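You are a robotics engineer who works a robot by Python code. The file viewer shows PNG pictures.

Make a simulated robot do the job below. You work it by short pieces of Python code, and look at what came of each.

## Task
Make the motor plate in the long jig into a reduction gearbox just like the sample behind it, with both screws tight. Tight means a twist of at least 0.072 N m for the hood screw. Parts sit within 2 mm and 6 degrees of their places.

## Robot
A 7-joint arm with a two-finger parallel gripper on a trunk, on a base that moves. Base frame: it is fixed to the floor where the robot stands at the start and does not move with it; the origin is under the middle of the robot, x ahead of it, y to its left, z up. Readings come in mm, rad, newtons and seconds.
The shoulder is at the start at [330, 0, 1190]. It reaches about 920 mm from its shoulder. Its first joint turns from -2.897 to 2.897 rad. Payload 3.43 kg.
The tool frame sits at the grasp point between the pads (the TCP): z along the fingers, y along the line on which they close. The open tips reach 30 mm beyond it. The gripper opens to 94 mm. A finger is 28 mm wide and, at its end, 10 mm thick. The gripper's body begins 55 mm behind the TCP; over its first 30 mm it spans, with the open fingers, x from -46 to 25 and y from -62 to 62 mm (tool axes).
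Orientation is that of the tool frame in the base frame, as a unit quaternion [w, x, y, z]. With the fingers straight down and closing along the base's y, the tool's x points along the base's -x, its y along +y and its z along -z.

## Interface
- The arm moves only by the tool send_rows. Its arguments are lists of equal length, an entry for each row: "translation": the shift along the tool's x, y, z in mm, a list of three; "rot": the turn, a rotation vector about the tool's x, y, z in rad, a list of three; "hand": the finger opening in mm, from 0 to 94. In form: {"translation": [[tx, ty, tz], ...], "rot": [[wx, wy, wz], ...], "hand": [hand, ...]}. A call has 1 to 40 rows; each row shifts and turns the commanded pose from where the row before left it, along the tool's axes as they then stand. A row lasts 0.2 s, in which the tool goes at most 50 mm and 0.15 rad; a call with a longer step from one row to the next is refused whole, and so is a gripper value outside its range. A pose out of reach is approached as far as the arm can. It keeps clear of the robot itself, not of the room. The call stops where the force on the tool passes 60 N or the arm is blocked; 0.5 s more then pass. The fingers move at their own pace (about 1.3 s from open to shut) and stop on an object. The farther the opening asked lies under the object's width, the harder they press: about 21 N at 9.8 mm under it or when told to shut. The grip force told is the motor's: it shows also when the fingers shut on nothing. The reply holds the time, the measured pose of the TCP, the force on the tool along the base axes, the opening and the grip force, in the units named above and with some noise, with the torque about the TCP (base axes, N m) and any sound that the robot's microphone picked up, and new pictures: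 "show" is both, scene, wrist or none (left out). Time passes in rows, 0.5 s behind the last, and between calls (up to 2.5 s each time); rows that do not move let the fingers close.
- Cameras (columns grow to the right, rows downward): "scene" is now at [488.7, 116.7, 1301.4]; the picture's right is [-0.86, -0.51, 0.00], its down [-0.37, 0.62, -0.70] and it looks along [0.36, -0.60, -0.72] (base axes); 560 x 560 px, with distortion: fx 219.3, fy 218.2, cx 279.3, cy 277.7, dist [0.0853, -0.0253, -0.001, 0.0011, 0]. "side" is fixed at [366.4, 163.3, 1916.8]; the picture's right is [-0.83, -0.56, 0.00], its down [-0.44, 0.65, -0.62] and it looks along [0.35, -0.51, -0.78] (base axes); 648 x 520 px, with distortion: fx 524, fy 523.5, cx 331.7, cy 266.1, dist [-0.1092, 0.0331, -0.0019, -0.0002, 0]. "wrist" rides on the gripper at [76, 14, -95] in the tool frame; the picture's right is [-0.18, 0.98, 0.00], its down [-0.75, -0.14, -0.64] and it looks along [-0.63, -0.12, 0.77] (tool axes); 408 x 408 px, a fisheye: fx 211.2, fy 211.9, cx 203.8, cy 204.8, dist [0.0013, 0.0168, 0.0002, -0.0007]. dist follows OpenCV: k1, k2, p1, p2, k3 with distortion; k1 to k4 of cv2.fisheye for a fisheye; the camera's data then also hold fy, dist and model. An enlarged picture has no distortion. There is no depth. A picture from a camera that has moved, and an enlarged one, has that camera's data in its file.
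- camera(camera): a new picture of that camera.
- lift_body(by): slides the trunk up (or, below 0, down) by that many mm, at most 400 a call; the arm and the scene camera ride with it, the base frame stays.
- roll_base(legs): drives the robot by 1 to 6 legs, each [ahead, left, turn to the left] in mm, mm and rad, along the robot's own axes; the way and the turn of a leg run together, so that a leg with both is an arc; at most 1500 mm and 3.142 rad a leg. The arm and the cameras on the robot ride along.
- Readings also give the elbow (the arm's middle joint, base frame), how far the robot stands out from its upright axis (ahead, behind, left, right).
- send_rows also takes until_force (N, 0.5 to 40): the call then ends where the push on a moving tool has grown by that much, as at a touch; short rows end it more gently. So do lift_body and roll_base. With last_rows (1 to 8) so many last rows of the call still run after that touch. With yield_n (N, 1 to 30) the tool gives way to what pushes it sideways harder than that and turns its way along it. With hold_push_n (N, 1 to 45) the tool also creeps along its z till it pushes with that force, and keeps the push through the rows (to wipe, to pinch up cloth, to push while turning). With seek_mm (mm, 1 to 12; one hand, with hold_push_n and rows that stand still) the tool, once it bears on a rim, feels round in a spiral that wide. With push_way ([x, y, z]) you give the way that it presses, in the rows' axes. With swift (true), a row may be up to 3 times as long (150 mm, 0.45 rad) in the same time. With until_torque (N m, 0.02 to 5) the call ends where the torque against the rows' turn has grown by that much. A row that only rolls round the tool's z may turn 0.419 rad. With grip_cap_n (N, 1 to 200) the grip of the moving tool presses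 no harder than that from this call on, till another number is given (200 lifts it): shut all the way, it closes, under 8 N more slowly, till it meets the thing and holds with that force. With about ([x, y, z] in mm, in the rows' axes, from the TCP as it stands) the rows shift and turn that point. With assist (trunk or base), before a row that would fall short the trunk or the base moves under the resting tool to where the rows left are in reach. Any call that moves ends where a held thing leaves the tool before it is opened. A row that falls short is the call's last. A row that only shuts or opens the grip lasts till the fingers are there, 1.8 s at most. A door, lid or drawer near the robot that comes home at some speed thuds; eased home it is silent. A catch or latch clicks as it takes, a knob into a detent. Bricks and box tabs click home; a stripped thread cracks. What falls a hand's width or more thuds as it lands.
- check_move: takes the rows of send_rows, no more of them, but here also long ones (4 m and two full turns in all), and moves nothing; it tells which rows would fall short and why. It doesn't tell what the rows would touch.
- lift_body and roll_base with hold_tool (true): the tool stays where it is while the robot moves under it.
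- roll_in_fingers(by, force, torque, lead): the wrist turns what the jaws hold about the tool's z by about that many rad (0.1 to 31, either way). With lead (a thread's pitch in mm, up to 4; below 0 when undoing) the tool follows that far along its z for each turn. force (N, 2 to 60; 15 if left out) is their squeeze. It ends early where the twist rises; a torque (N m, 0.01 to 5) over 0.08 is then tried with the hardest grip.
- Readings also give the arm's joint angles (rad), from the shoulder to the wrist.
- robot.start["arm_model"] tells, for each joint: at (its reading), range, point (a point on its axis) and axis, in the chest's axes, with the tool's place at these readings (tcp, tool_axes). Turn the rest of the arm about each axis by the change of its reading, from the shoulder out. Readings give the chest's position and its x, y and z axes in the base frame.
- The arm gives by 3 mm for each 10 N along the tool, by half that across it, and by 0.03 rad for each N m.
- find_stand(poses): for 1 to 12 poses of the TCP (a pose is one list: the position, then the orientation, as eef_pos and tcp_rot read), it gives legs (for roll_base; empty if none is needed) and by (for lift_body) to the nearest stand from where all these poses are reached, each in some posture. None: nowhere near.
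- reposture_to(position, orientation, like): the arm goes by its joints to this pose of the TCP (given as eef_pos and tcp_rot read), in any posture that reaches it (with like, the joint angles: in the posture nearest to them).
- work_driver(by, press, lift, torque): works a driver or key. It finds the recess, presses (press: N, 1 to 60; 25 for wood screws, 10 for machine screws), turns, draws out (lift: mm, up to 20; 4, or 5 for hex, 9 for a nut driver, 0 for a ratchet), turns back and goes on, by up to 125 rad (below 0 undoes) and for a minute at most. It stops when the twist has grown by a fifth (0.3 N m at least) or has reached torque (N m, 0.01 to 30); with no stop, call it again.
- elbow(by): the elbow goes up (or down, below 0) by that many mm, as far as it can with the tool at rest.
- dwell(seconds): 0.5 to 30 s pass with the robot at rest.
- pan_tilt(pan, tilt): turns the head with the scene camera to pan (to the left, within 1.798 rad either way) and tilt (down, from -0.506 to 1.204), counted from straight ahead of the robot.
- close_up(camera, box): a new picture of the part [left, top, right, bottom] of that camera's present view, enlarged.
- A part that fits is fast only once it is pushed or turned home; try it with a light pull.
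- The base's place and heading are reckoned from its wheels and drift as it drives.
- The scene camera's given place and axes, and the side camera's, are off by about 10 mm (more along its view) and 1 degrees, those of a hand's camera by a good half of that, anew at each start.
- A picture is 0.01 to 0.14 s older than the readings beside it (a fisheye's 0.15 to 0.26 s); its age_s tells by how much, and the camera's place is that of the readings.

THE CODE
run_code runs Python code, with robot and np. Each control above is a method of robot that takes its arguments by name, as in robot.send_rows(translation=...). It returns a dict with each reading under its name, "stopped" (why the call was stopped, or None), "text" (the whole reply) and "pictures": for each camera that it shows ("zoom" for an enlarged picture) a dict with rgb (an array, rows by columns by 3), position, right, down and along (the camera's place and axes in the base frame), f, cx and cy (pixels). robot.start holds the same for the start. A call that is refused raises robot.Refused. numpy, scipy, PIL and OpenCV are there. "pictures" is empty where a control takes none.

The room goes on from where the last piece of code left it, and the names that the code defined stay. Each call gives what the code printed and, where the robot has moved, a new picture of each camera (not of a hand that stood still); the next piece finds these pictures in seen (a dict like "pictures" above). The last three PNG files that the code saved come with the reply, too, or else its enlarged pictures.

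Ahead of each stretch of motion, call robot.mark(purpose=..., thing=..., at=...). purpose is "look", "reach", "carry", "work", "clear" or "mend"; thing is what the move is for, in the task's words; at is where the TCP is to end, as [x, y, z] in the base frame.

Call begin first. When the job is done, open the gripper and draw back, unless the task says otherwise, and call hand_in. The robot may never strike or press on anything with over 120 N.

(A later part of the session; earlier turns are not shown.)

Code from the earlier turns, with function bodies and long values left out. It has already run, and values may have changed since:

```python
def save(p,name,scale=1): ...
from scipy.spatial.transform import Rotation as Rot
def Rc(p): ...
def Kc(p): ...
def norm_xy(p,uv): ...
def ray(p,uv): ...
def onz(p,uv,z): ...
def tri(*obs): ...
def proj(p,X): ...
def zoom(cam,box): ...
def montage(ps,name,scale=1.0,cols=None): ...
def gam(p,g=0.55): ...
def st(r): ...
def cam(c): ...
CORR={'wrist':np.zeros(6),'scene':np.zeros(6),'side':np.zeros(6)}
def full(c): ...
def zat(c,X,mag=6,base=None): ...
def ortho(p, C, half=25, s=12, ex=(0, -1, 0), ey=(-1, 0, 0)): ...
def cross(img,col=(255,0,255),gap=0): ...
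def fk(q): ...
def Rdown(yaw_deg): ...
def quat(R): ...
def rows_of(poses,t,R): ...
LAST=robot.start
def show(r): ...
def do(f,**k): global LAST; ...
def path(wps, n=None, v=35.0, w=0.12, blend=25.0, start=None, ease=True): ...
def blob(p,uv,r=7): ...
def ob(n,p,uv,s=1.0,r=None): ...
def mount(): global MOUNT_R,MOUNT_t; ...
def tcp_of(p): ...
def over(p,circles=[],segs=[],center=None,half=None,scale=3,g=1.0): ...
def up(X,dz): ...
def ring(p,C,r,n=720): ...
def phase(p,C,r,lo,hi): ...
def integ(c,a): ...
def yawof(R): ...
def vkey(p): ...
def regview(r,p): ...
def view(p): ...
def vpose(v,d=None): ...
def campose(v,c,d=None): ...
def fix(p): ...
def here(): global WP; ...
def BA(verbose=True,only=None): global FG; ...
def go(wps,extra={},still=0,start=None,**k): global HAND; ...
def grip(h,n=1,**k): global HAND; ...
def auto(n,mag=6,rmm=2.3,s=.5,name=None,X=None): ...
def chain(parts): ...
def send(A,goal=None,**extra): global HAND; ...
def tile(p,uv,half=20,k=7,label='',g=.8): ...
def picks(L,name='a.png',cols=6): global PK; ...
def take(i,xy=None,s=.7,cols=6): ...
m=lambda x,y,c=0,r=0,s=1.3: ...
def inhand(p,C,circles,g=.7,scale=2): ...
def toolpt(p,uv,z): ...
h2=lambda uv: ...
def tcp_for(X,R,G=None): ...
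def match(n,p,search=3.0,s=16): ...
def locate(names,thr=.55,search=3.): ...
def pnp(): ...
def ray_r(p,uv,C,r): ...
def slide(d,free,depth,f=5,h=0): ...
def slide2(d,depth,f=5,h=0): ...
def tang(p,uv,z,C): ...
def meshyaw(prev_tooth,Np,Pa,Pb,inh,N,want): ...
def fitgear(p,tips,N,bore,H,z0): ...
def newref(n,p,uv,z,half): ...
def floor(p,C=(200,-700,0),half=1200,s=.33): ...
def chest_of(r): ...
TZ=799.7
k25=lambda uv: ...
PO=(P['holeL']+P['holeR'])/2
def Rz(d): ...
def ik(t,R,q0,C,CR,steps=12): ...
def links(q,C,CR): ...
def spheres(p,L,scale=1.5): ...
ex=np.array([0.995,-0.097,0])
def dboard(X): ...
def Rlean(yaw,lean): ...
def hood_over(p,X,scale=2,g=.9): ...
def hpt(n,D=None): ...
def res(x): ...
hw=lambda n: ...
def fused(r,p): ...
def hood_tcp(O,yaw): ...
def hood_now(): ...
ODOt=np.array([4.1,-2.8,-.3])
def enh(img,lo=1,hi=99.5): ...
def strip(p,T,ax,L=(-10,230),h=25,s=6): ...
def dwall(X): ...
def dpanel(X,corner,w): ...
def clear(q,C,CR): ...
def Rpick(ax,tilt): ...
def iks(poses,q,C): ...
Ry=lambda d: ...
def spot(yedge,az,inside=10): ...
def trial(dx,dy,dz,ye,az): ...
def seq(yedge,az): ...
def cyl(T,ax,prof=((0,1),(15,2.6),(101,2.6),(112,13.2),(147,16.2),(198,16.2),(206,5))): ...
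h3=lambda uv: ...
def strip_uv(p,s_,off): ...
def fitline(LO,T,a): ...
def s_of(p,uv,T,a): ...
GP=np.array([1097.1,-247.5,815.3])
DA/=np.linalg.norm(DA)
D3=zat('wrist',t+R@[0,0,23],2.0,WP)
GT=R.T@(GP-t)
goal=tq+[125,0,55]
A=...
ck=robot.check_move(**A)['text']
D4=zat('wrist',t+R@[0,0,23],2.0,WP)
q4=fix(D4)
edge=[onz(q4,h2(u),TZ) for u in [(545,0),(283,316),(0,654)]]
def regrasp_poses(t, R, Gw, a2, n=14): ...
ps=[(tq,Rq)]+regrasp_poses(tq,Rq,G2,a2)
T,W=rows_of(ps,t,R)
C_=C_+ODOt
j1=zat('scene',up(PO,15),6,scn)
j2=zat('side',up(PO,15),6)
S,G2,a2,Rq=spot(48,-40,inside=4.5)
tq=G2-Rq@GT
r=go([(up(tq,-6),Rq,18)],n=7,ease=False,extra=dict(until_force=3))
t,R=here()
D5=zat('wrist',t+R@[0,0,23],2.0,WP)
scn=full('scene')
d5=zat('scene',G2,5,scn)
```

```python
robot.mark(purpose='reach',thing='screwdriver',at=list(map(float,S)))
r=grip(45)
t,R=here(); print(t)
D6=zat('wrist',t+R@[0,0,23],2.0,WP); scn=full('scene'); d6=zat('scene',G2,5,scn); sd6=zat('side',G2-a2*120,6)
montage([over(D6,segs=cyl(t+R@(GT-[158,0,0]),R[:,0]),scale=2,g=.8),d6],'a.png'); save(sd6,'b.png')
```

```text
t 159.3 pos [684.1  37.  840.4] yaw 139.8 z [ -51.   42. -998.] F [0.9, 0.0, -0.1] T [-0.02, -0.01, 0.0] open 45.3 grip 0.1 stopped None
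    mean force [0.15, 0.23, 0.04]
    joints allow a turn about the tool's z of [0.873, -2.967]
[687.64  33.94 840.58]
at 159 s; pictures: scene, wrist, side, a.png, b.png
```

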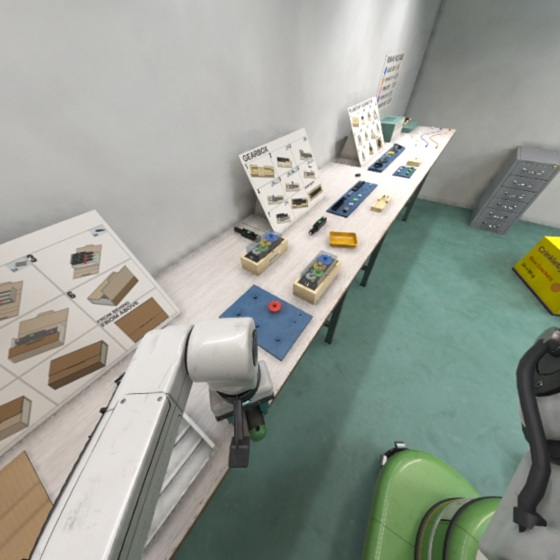

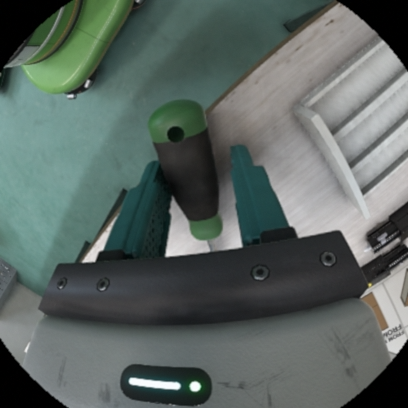

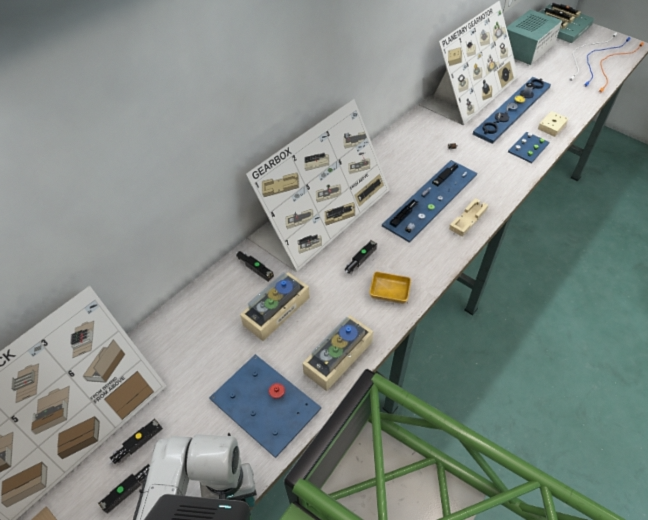

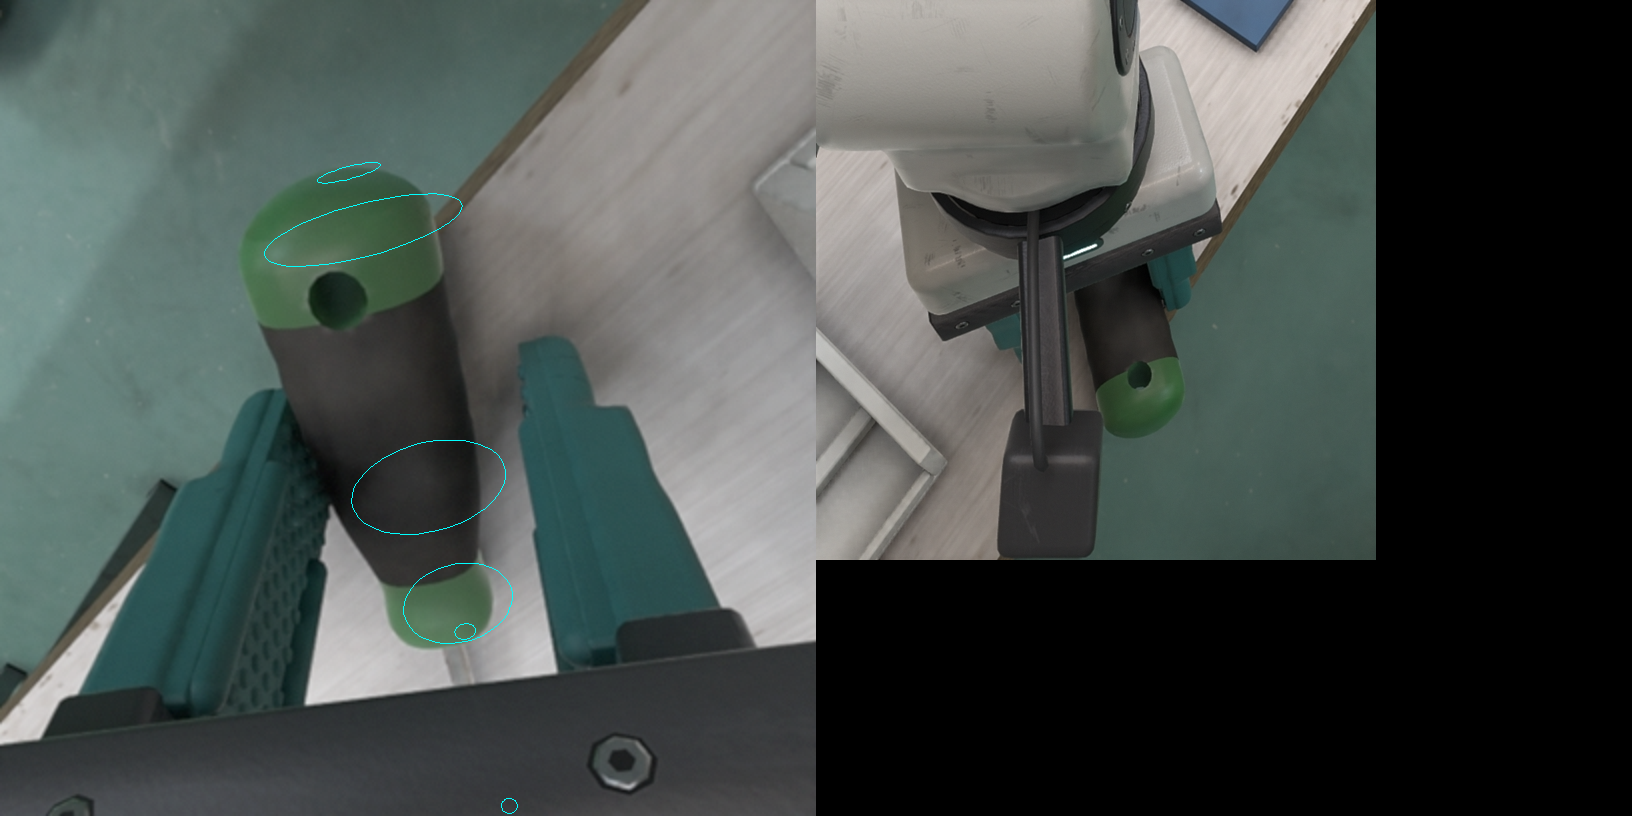

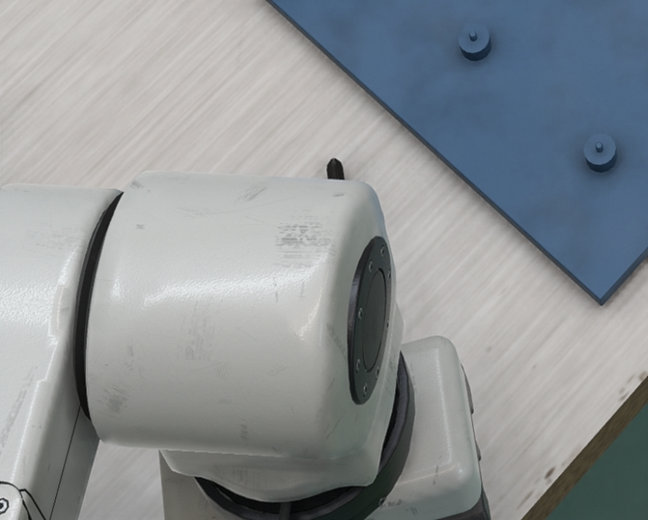

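```python
t,R=here(); print(t,WP['age_s'])
D7=zat('wrist',t+R@[0,0,23],2.0,WP); scn=full('scene'); d7=zat('scene',G2,5,scn); sd7=zat('side',G2-a2*120,6)
montage([over(D7,segs=cyl(t+R@(GT-[158,0,0]),R[:,0]),scale=2,g=.8),d7],'a.png')
print(onz(fix(sd6),(334,158),805),onz(fix(sd6),(334,158),810),t+R@(GT-[158,0,0]))
```

```text
[687.64  33.94 840.58] 0.198
[801.54 -71.11 805.  ] [799.62 -70.11 810.  ] [806.42 -66.34 806.06]
at 159 s; pictures: a.png
```

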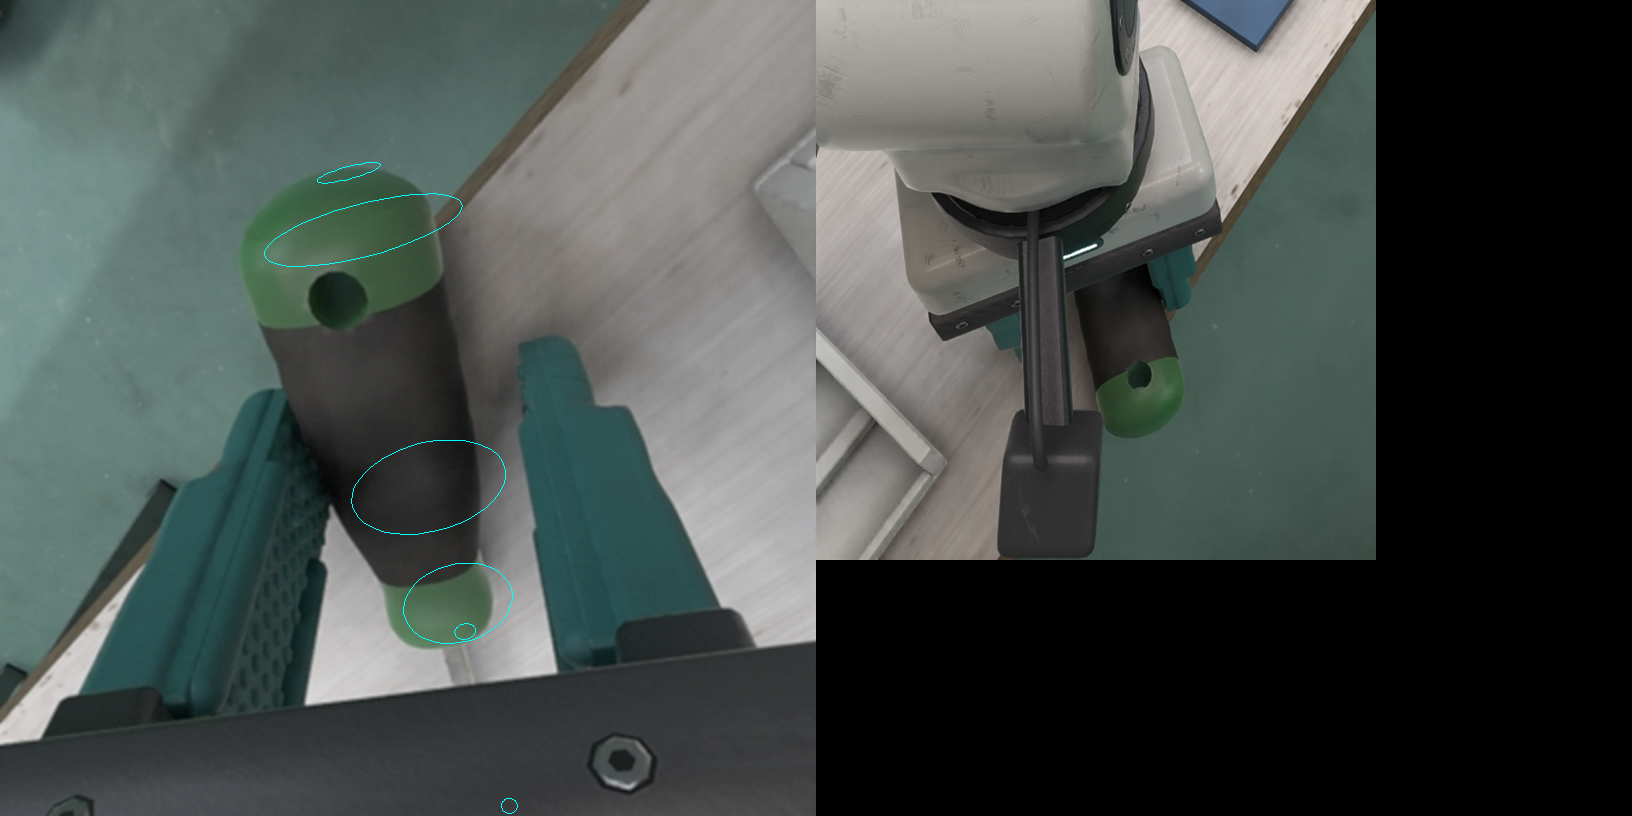

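```python
t,R=here(); Gw=t+R@(GT+[0,-5,0]); Gw[2]=816.3; print(Gw)
ps=regrasp_poses(t,R,Gw,a2,n=15)
# early side shift, and end 2.5 mm high for a measure
ps=[(p+R[:,1]*(-5)*(min(1,(k+1)/4)-((k+1)/15)**1.5)*.8,R_) for k,(p,R_) in enumerate(ps)]
ps[-1]=(up(ps[-1][0],2.5),ps[-1][1]); ps[-2]=(up(ps[-2][0],2),ps[-2][1]); ps[-3]=(up(ps[-3][0],1),ps[-3][1])
T,W=rows_of(ps,t,R); A=dict(translation=T+[[0,0,0]]*2,rot=W+[[0,0,0]]*2,hand=[45]*17)
ck=robot.check_move(**A)['text']; print(ck,max(np.linalg.norm(W,axis=1))); assert 'every row' in ck
r=send(A,ps[-1][0]); print(r['joint angles'])
t,R=here(); print(Rot.from_matrix(R.T@ps[-1][1]).as_rotvec())
scn=full('scene'); d8=zat('scene',Gw-a2*50,4,scn); sd8=zat('side',Gw-a2*70,5); D8=zat('wrist',t+R@[0,0,-5],2.2,WP)
sg=cyl(Gw-a2*158,a2)
montage([over(D8,segs=sg,scale=2,g=.7),over(d8,segs=sg,scale=2,g=.8)],'a.png'); save(over(sd8,segs=sg,scale=2,g=.8),'b.png')
```

```text
[682.71  31.54 816.3 ]
every row is in reach 0.12296426356717387
t 162.9 pos [663.8  45.3 820.1] yaw 136.6 z [ 767. -639.  -60.] F [0.4, 0.9, -0.4] T [0.0, -0.01, -0.03] open 45.2 grip 0.0 stopped None
    mean force [-0.18, -0.03, 0.07]
    joints allow a turn about the tool's z of [4.712, -2.793]
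   fused [667.28  43.   820.66] yaw 136.90 z [ 768. -637.  -60.] [-0.91 -0.73  0.72]
[-1.826, 1.332, 2.55, 2.007, -0.62, 0.628, -0.115]
[ 0.01  0.   -0.  ]
at 163 s; pictures: scene, wrist, side, b.png
```

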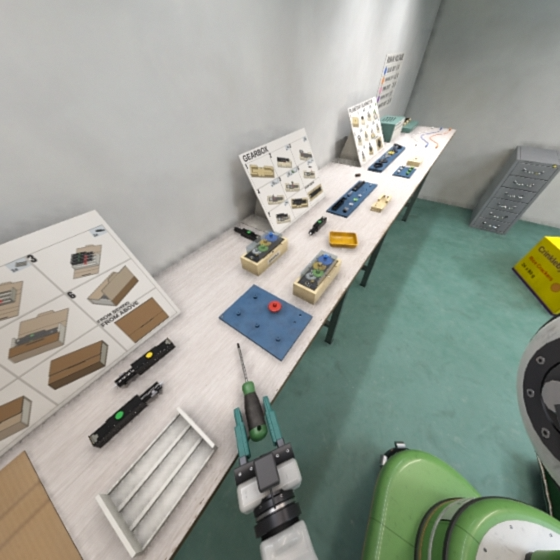

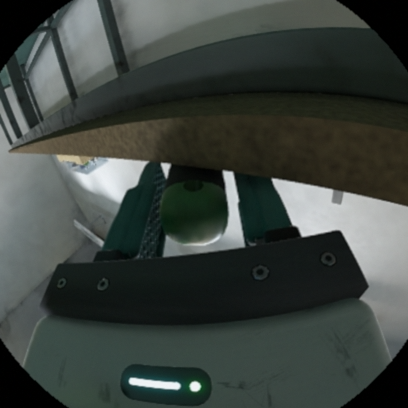

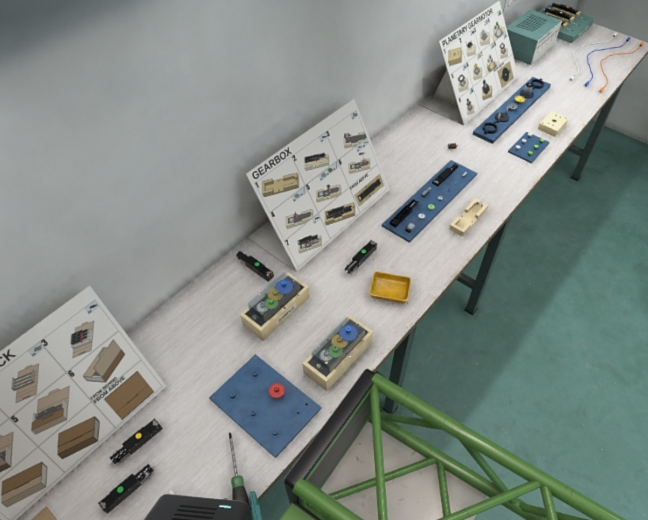

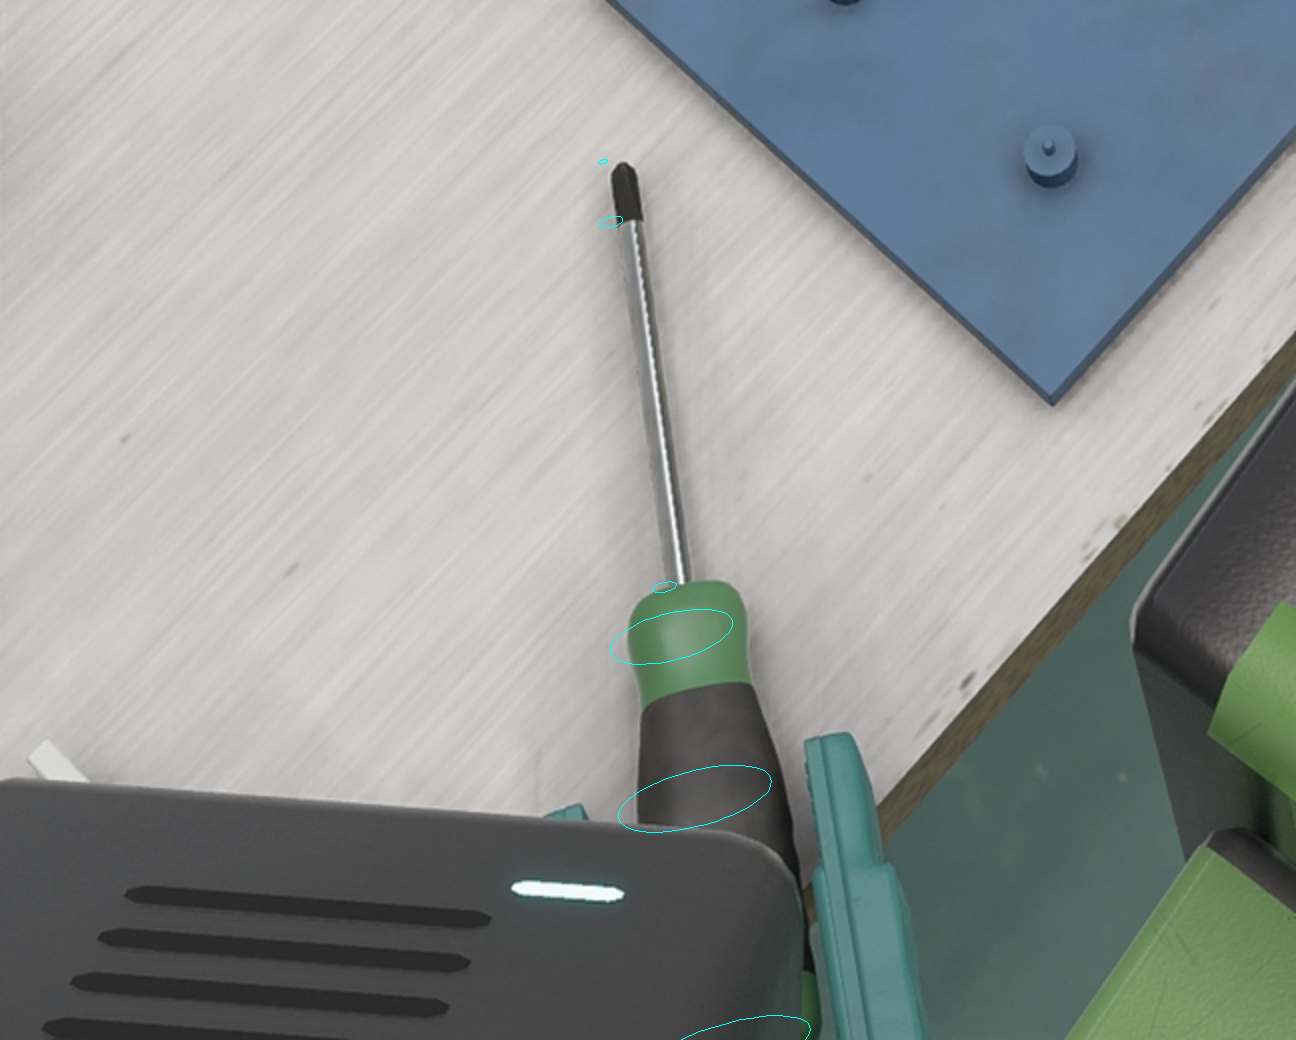

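```python
import inspect
t,R=here(); print(t,R, LAST['eef_pos'])
print(LAST['text'])
A=zat('wrist',t+R[:,2]*20,1.6,WP); B=zat('scene',t+R[:,2]*50,4); C=zat('side',t+R[:,2]*50,6)
save(gam(A,.7),'a.png',2); save(gam(B,.8),'b.png',2); save(gam(C,.8),'c.png',1.6)
print(CORR)
```

```text
[667.28  43.   820.66] [[-0.04  0.64  0.77]
 [ 0.04  0.77 -0.64]
 [-1.    0.   -0.06]] [663.8, 45.3, 820.1]
time: 162.9
eef_pos: [663.8, 45.3, 820.1]
tcp_rot: [0.645, 0.249, 0.684, -0.232]
wrist_force: [0.4, 0.9, -0.4]
mean force: [-0.18, -0.03, 0.07]
ft_torque: [0.0, -0.01, -0.03]
opening: 45.2
finger_force: 0.0
joint angles: [-1.826, 1.332, 2.55, 2.007, -0.62, 0.628, -0.115]
elbow: [337.0, 340.3, 1070.1]
joints allow a turn about the tool's z of: [4.712, -2.793]
trunk travel left (down, up): [-382.0, 228.0]
robot x, y, heading: [76.7, -10.6, 0.001]
stands out: [632.0, 450.0, 427.0, 320.0]
chest position: [405.6, -7.0, 1187.2]
chest axes: [[1.0, 0.0032, -0.0001], [-0.0032, 1.0, -0.0001], [0.0001, 0.0001, 1.0]]
head pan, tilt: [-1.035, 0.799]
{'wrist': array([ 4.58,  2.34,  8.3 ,  0.01, -0.01,  0.01]), 'scene': array([-3.74, -8.9 , -6.62,  0.  ,  0.  ,  0.02]), 'side': array([-2.35, -9.28, 14.22,  0.01, -0.  , -0.01])}
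at 163 s; pictures: a.png, b.png, c.png
```

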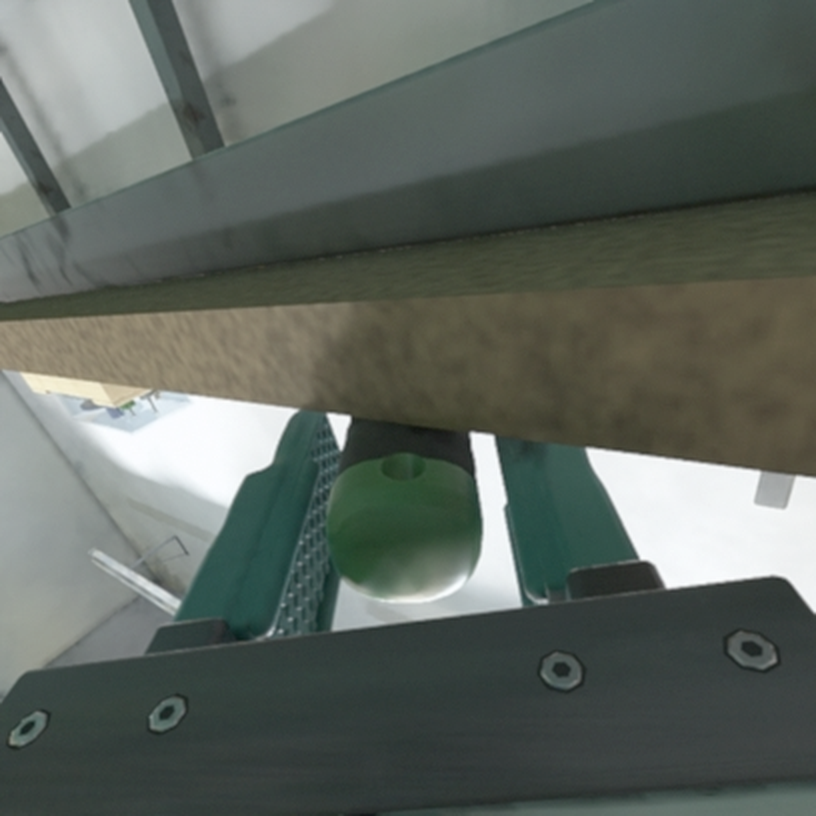

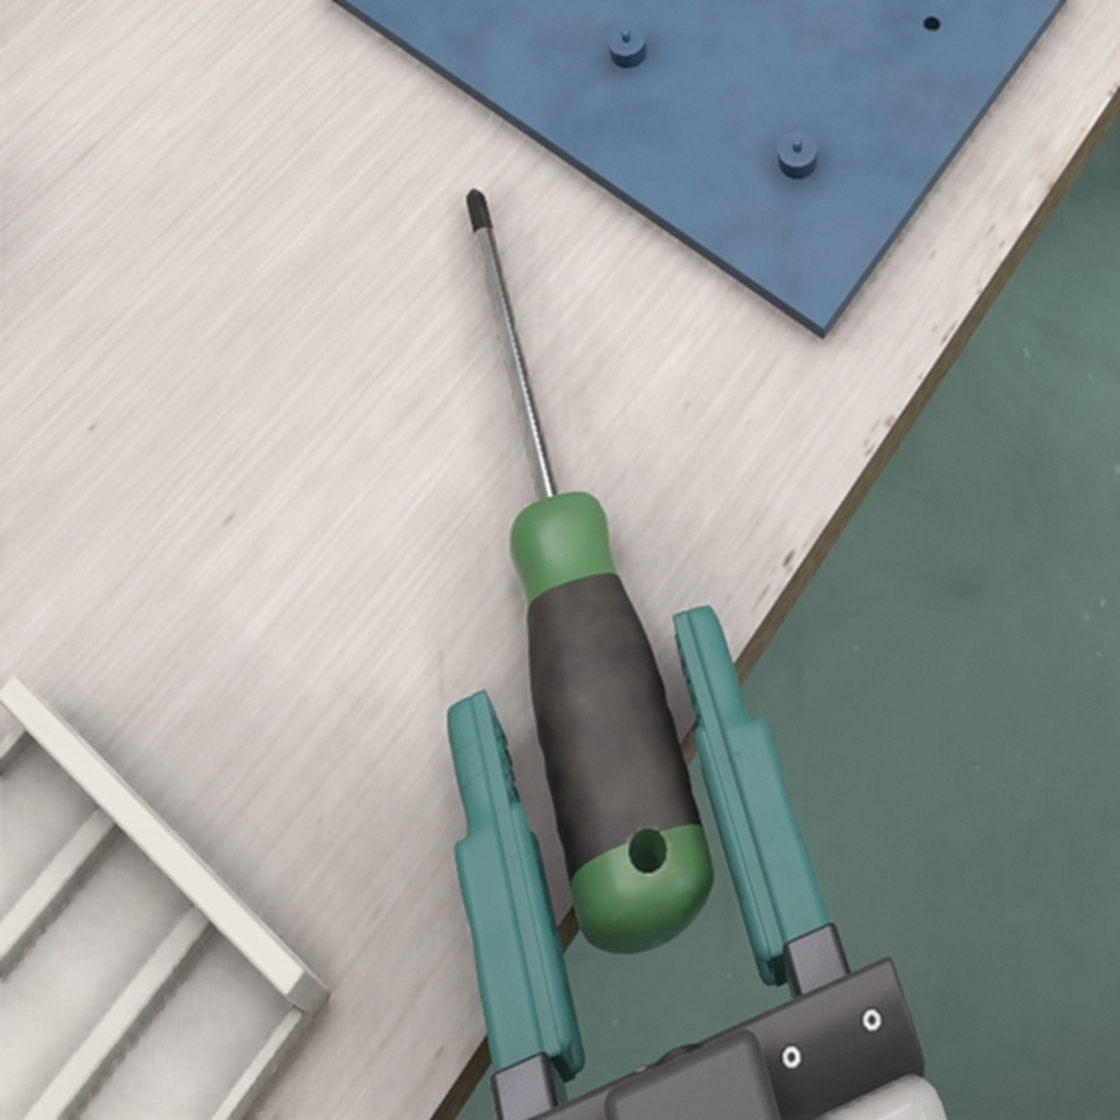

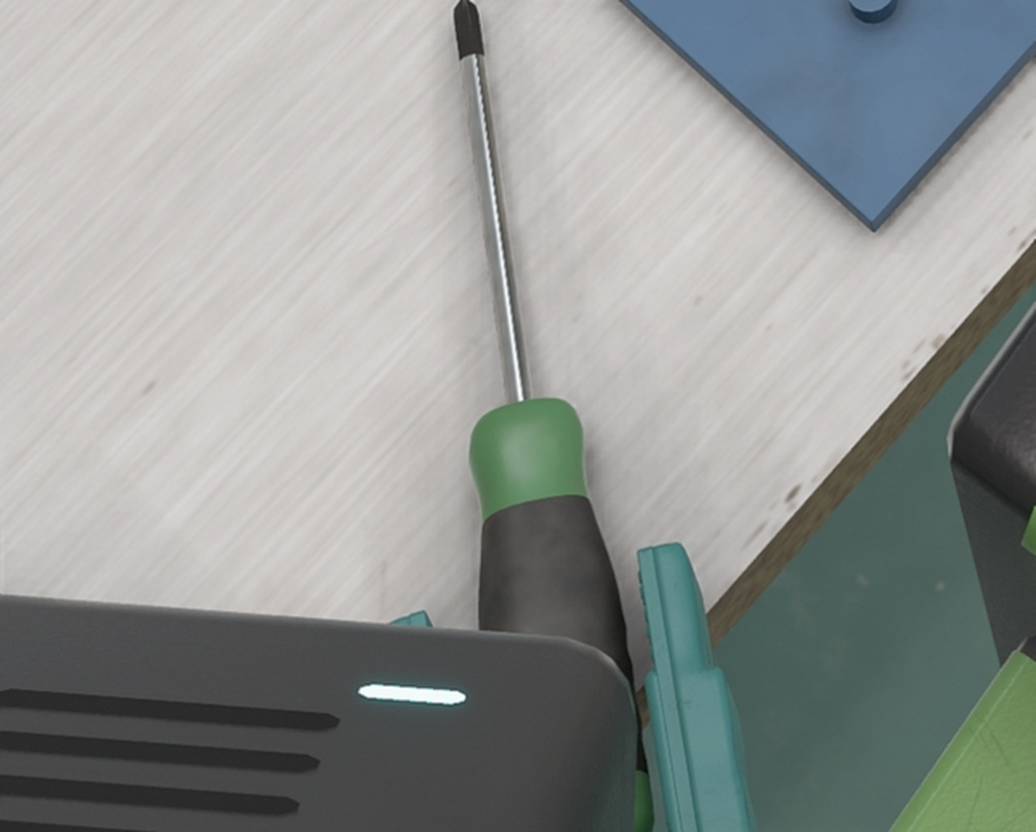

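```python
def fingers(t,R,op):
    S=[]
    for s in (-1,1):
        y0=s*op/2; y1=s*(op/2+10)
        S.append(t+np.array([[-14,y0,30],[14,y0,30],[14,y1,30],[-14,y1,30],[-14,y0,30]])@R.T)
        S.append(t+np.array([[-14,y0,30],[-14,y0,-40]])@R.T)
        S.append(t+np.array([[14,y0,30],[14,y0,-40]])@R.T)
    return S
tipm=t+R@[3,0,177]
segs=cyl(tipm,-R[:,2])+fingers(t,R,45.2)
save(over(A,segs=segs,scale=2,g=.7),'a.png'); save(over(B,segs=segs,scale=2,g=.8),'b.png'); save(over(C,segs=segs,scale=2,g=.8),'c.png')
```

```text
at 163 s; pictures: a.png, b.png, c.png
```

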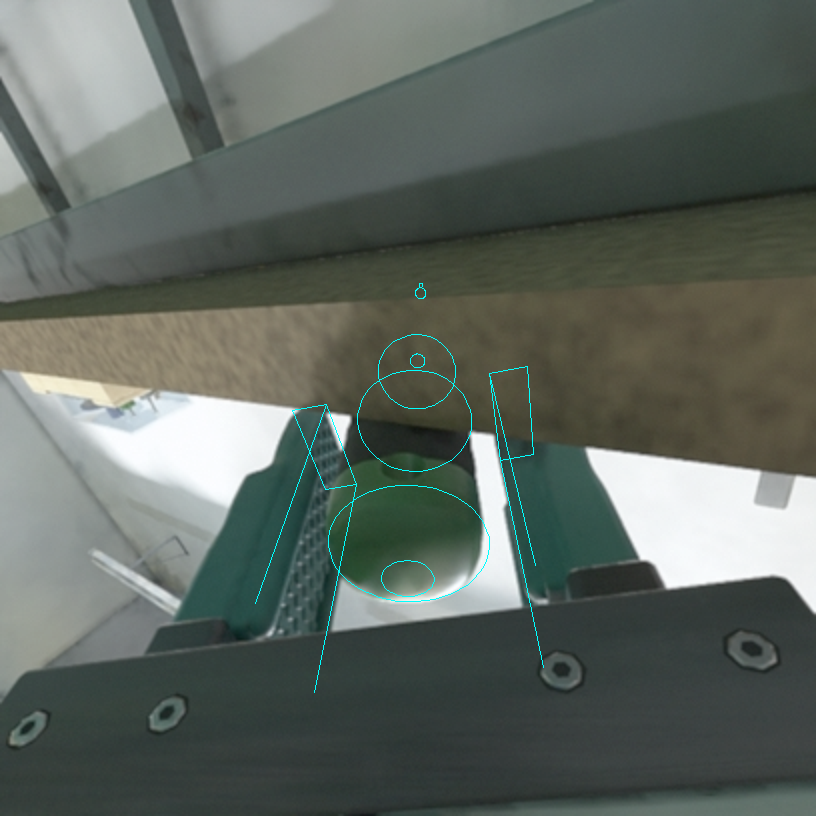

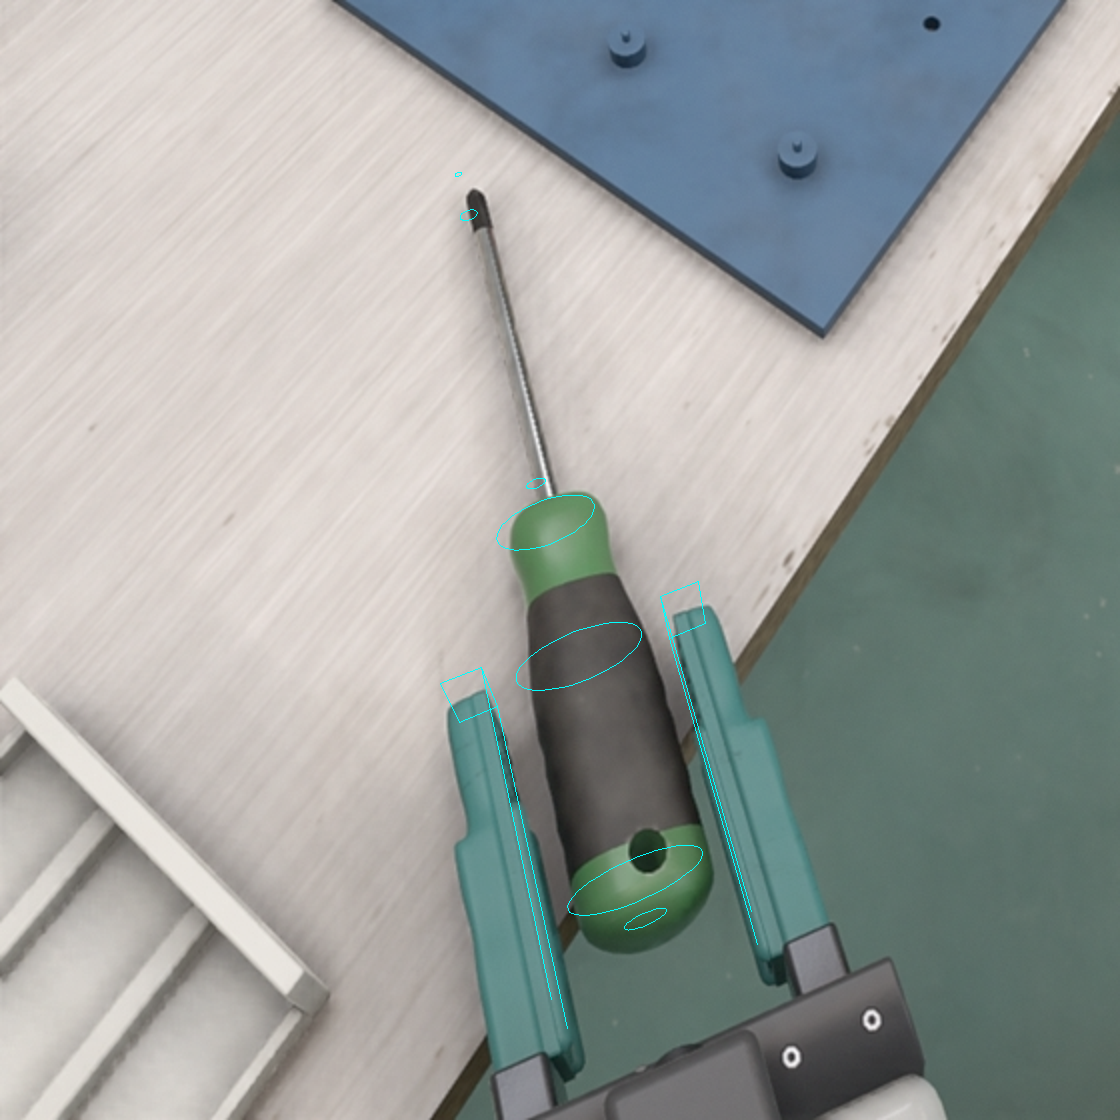

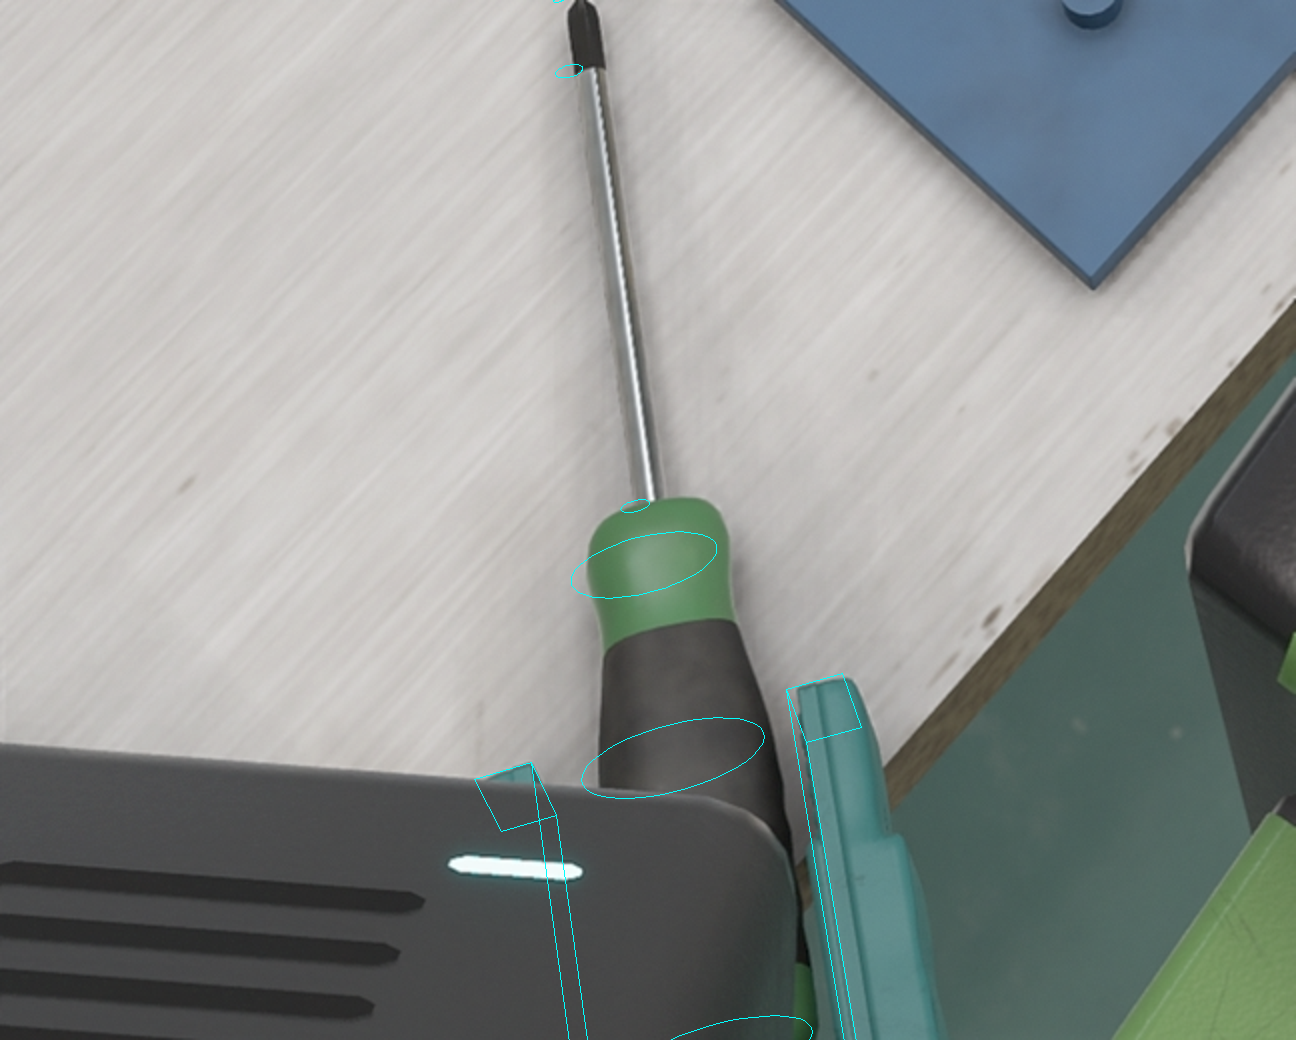

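```python
t,R=here(); goal=t+R@[2.7,-1.4,0]
robot.mark(purpose='reach',thing='screwdriver handle, from behind',at=[float(x) for x in goal-ODOt])
go([(goal,R,45)],n=2,ease=False)
```

```text
t 163.7 pos [663.3  44.6 817.8] yaw 138.4 z [ 768. -637.  -61.] F [-0.5, 0.1, 1.2] T [0.01, -0.03, -0.01] open 45.2 grip 0.0 stopped None
    joints allow a turn about the tool's z of [4.712, -2.793]
   fused [666.33  41.66 817.87] yaw 137.39 z [ 769. -637.  -61.]  err to goal [ 0.06 -0.37 -0.09]
at 164 s; pictures: scene, wrist, side
```

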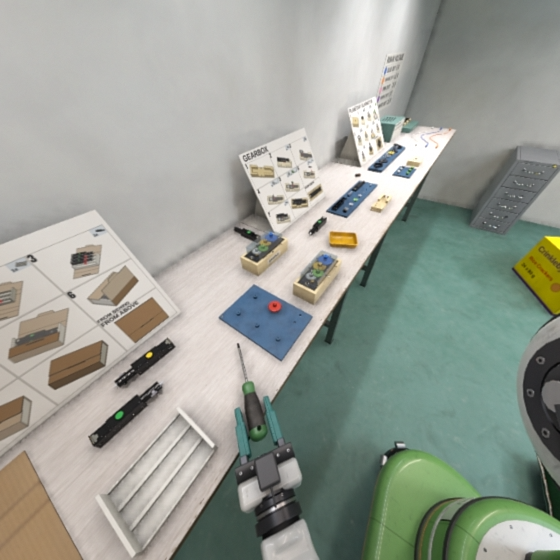

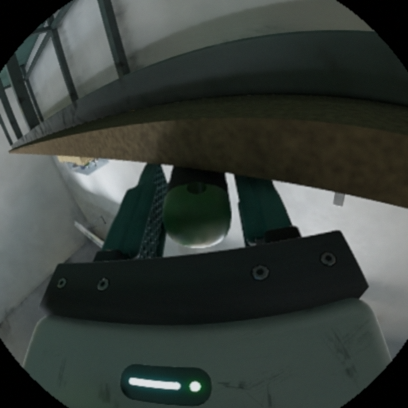

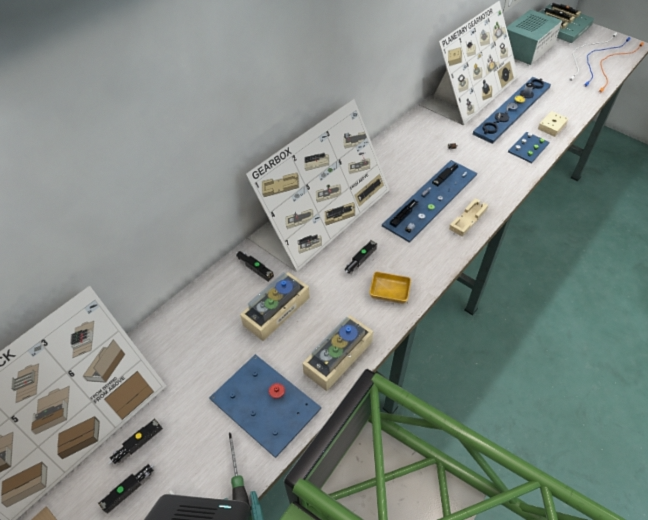

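```python
t,R=here()
A=zat('wrist',t+R[:,2]*0,3,WP); B=zat('scene',t+R[:,2]*0,6); 
prof=((112,13.2),(147,16.2),(170,16.6),(190,16.2),(198,14.5),(203,10.5),(206.5,3))
segs=cyl(t+R@[0,0,177],-R[:,2],prof)+fingers(t,R,45.2)
save(over(A,segs=segs,scale=3,g=.55),'a.png'); save(over(B,segs=segs,scale=2,g=.8),'b.png')
print(R.T@(fix(B)['position']-t))
```

```text
[-484.11   -8.3  -148.33]
at 164 s; pictures: a.png, b.png
```

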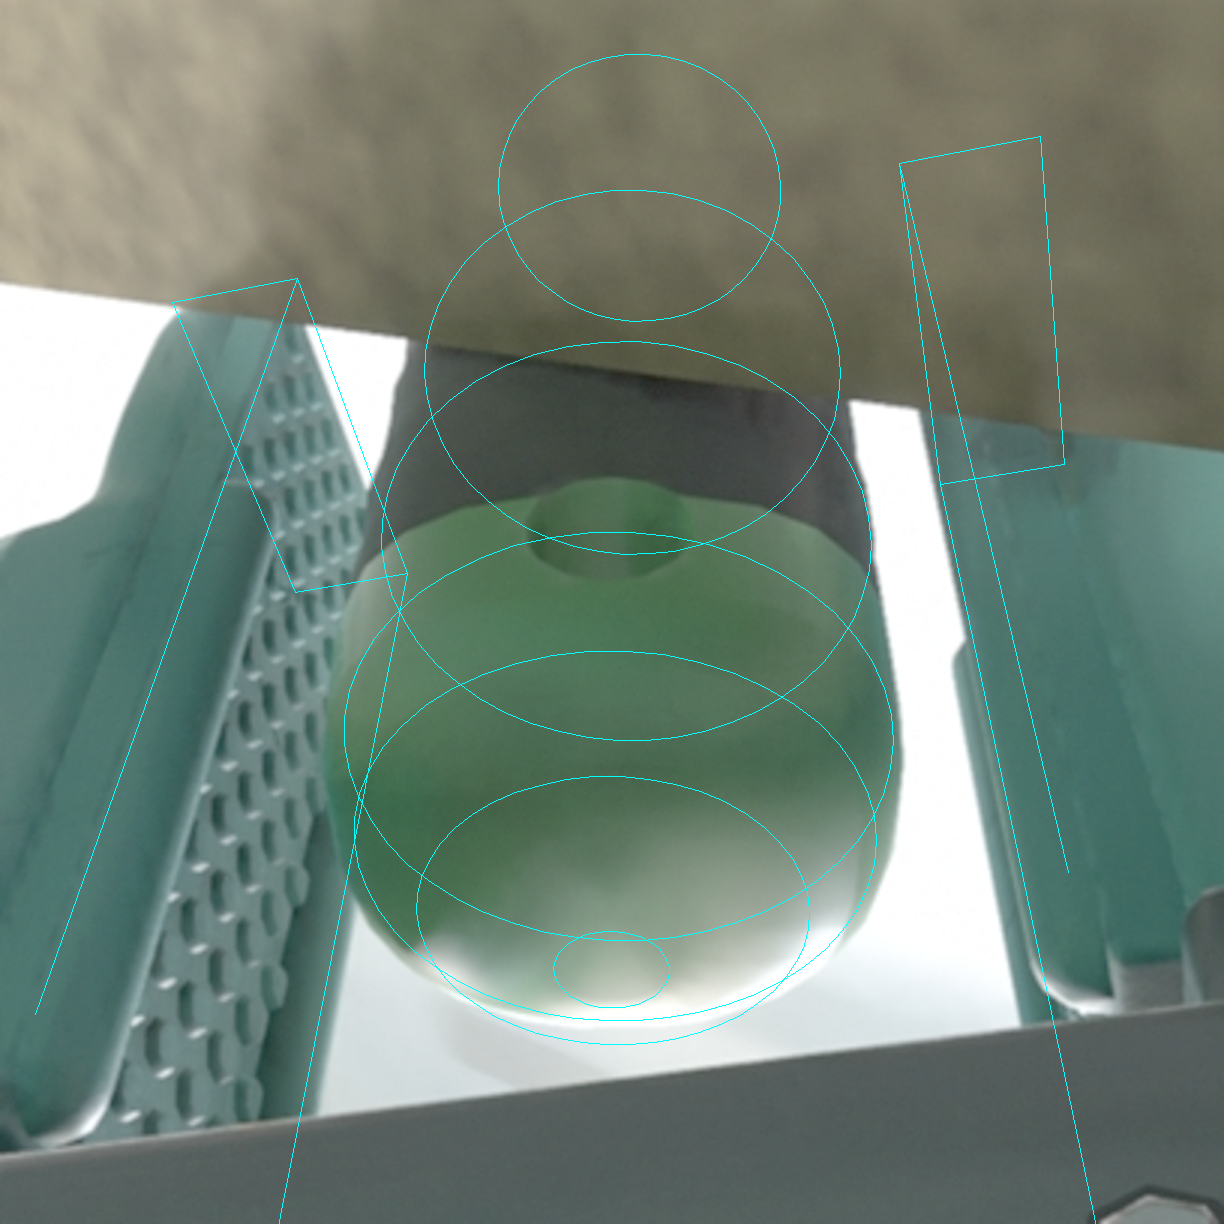

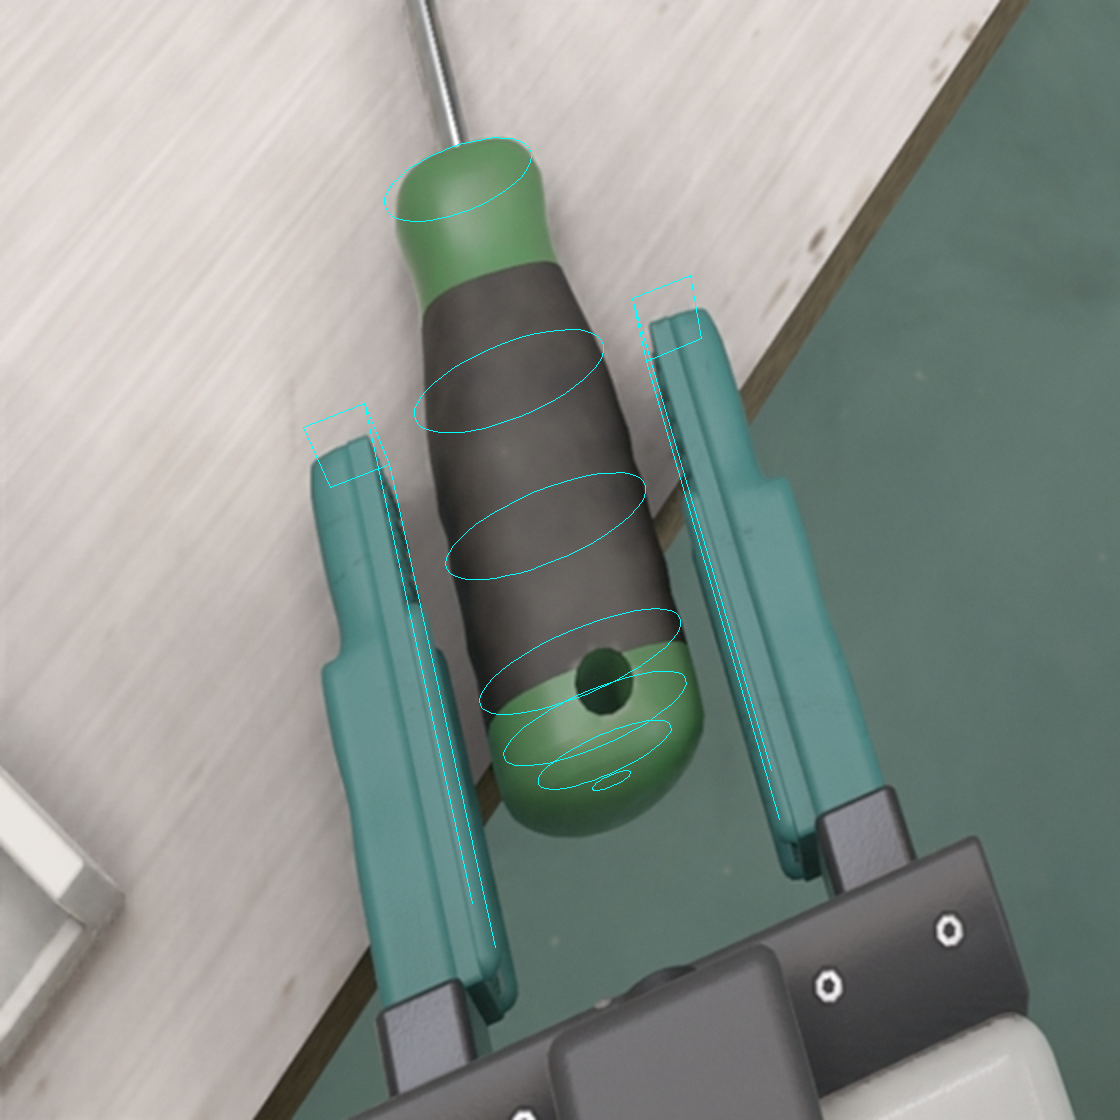

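```python
r=grip(0,grip_cap_n=200); print(r['text'])
t,R=here(); GRIP2=(t.copy(),R.copy()); print(t,R[:,2])
A=zat('wrist',t+R[:,2]*0,3,WP); B=zat('scene',t+R[:,2]*70,4); 
segs=cyl(t+R@[0,0,177],-R[:,2])+fingers(t,R,r['opening'])
save(over(A,segs=segs,scale=2,g=.55),'a.png'); save(over(B,segs=segs,scale=2,g=.8),'b.png')
```

```text
t 164.7 pos [663.5  44.9 818. ] yaw 138.9 z [ 768. -638.  -55.] F [0.5, 1.0, 0.1] T [0.01, -0.01, -0.02] open 33.4 grip 20.7 stopped None
    mean force [0.04, 0.15, 0.13]
    joints allow a turn about the tool's z of [4.712, -2.793]
time: 164.7
eef_pos: [663.5, 44.9, 818.0]
tcp_rot: [0.647, 0.247, 0.683, -0.233]
wrist_force: [0.5, 1.0, 0.1]
mean force: [0.04, 0.15, 0.13]
ft_torque: [0.01, -0.01, -0.02]
opening: 33.4
finger_force: 20.7
joint angles: [-1.824, 1.323, 2.553, 1.998, -0.616, 0.635, -0.117]
elbow: [337.6, 337.8, 1065.9]
joints allow a turn about the tool's z of: [4.712, -2.793]
trunk travel left (down, up): [-382.0, 228.0]
robot x, y, heading: [76.7, -10.6, 0.001]
stands out: [628.0, 450.0, 426.0, 320.0]
chest position: [405.6, -7.0, 1187.2]
chest axes: [[1.0, 0.0032, -0.0001], [-0.0032, 1.0, -0.0001], [0.0001, 0.0001, 1.0]]
head pan, tilt: [-1.035, 0.799]
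[666.75  41.87 817.8 ] [ 0.77 -0.64 -0.05]
at 165 s; pictures: scene, wrist, side, a.png, b.png
```

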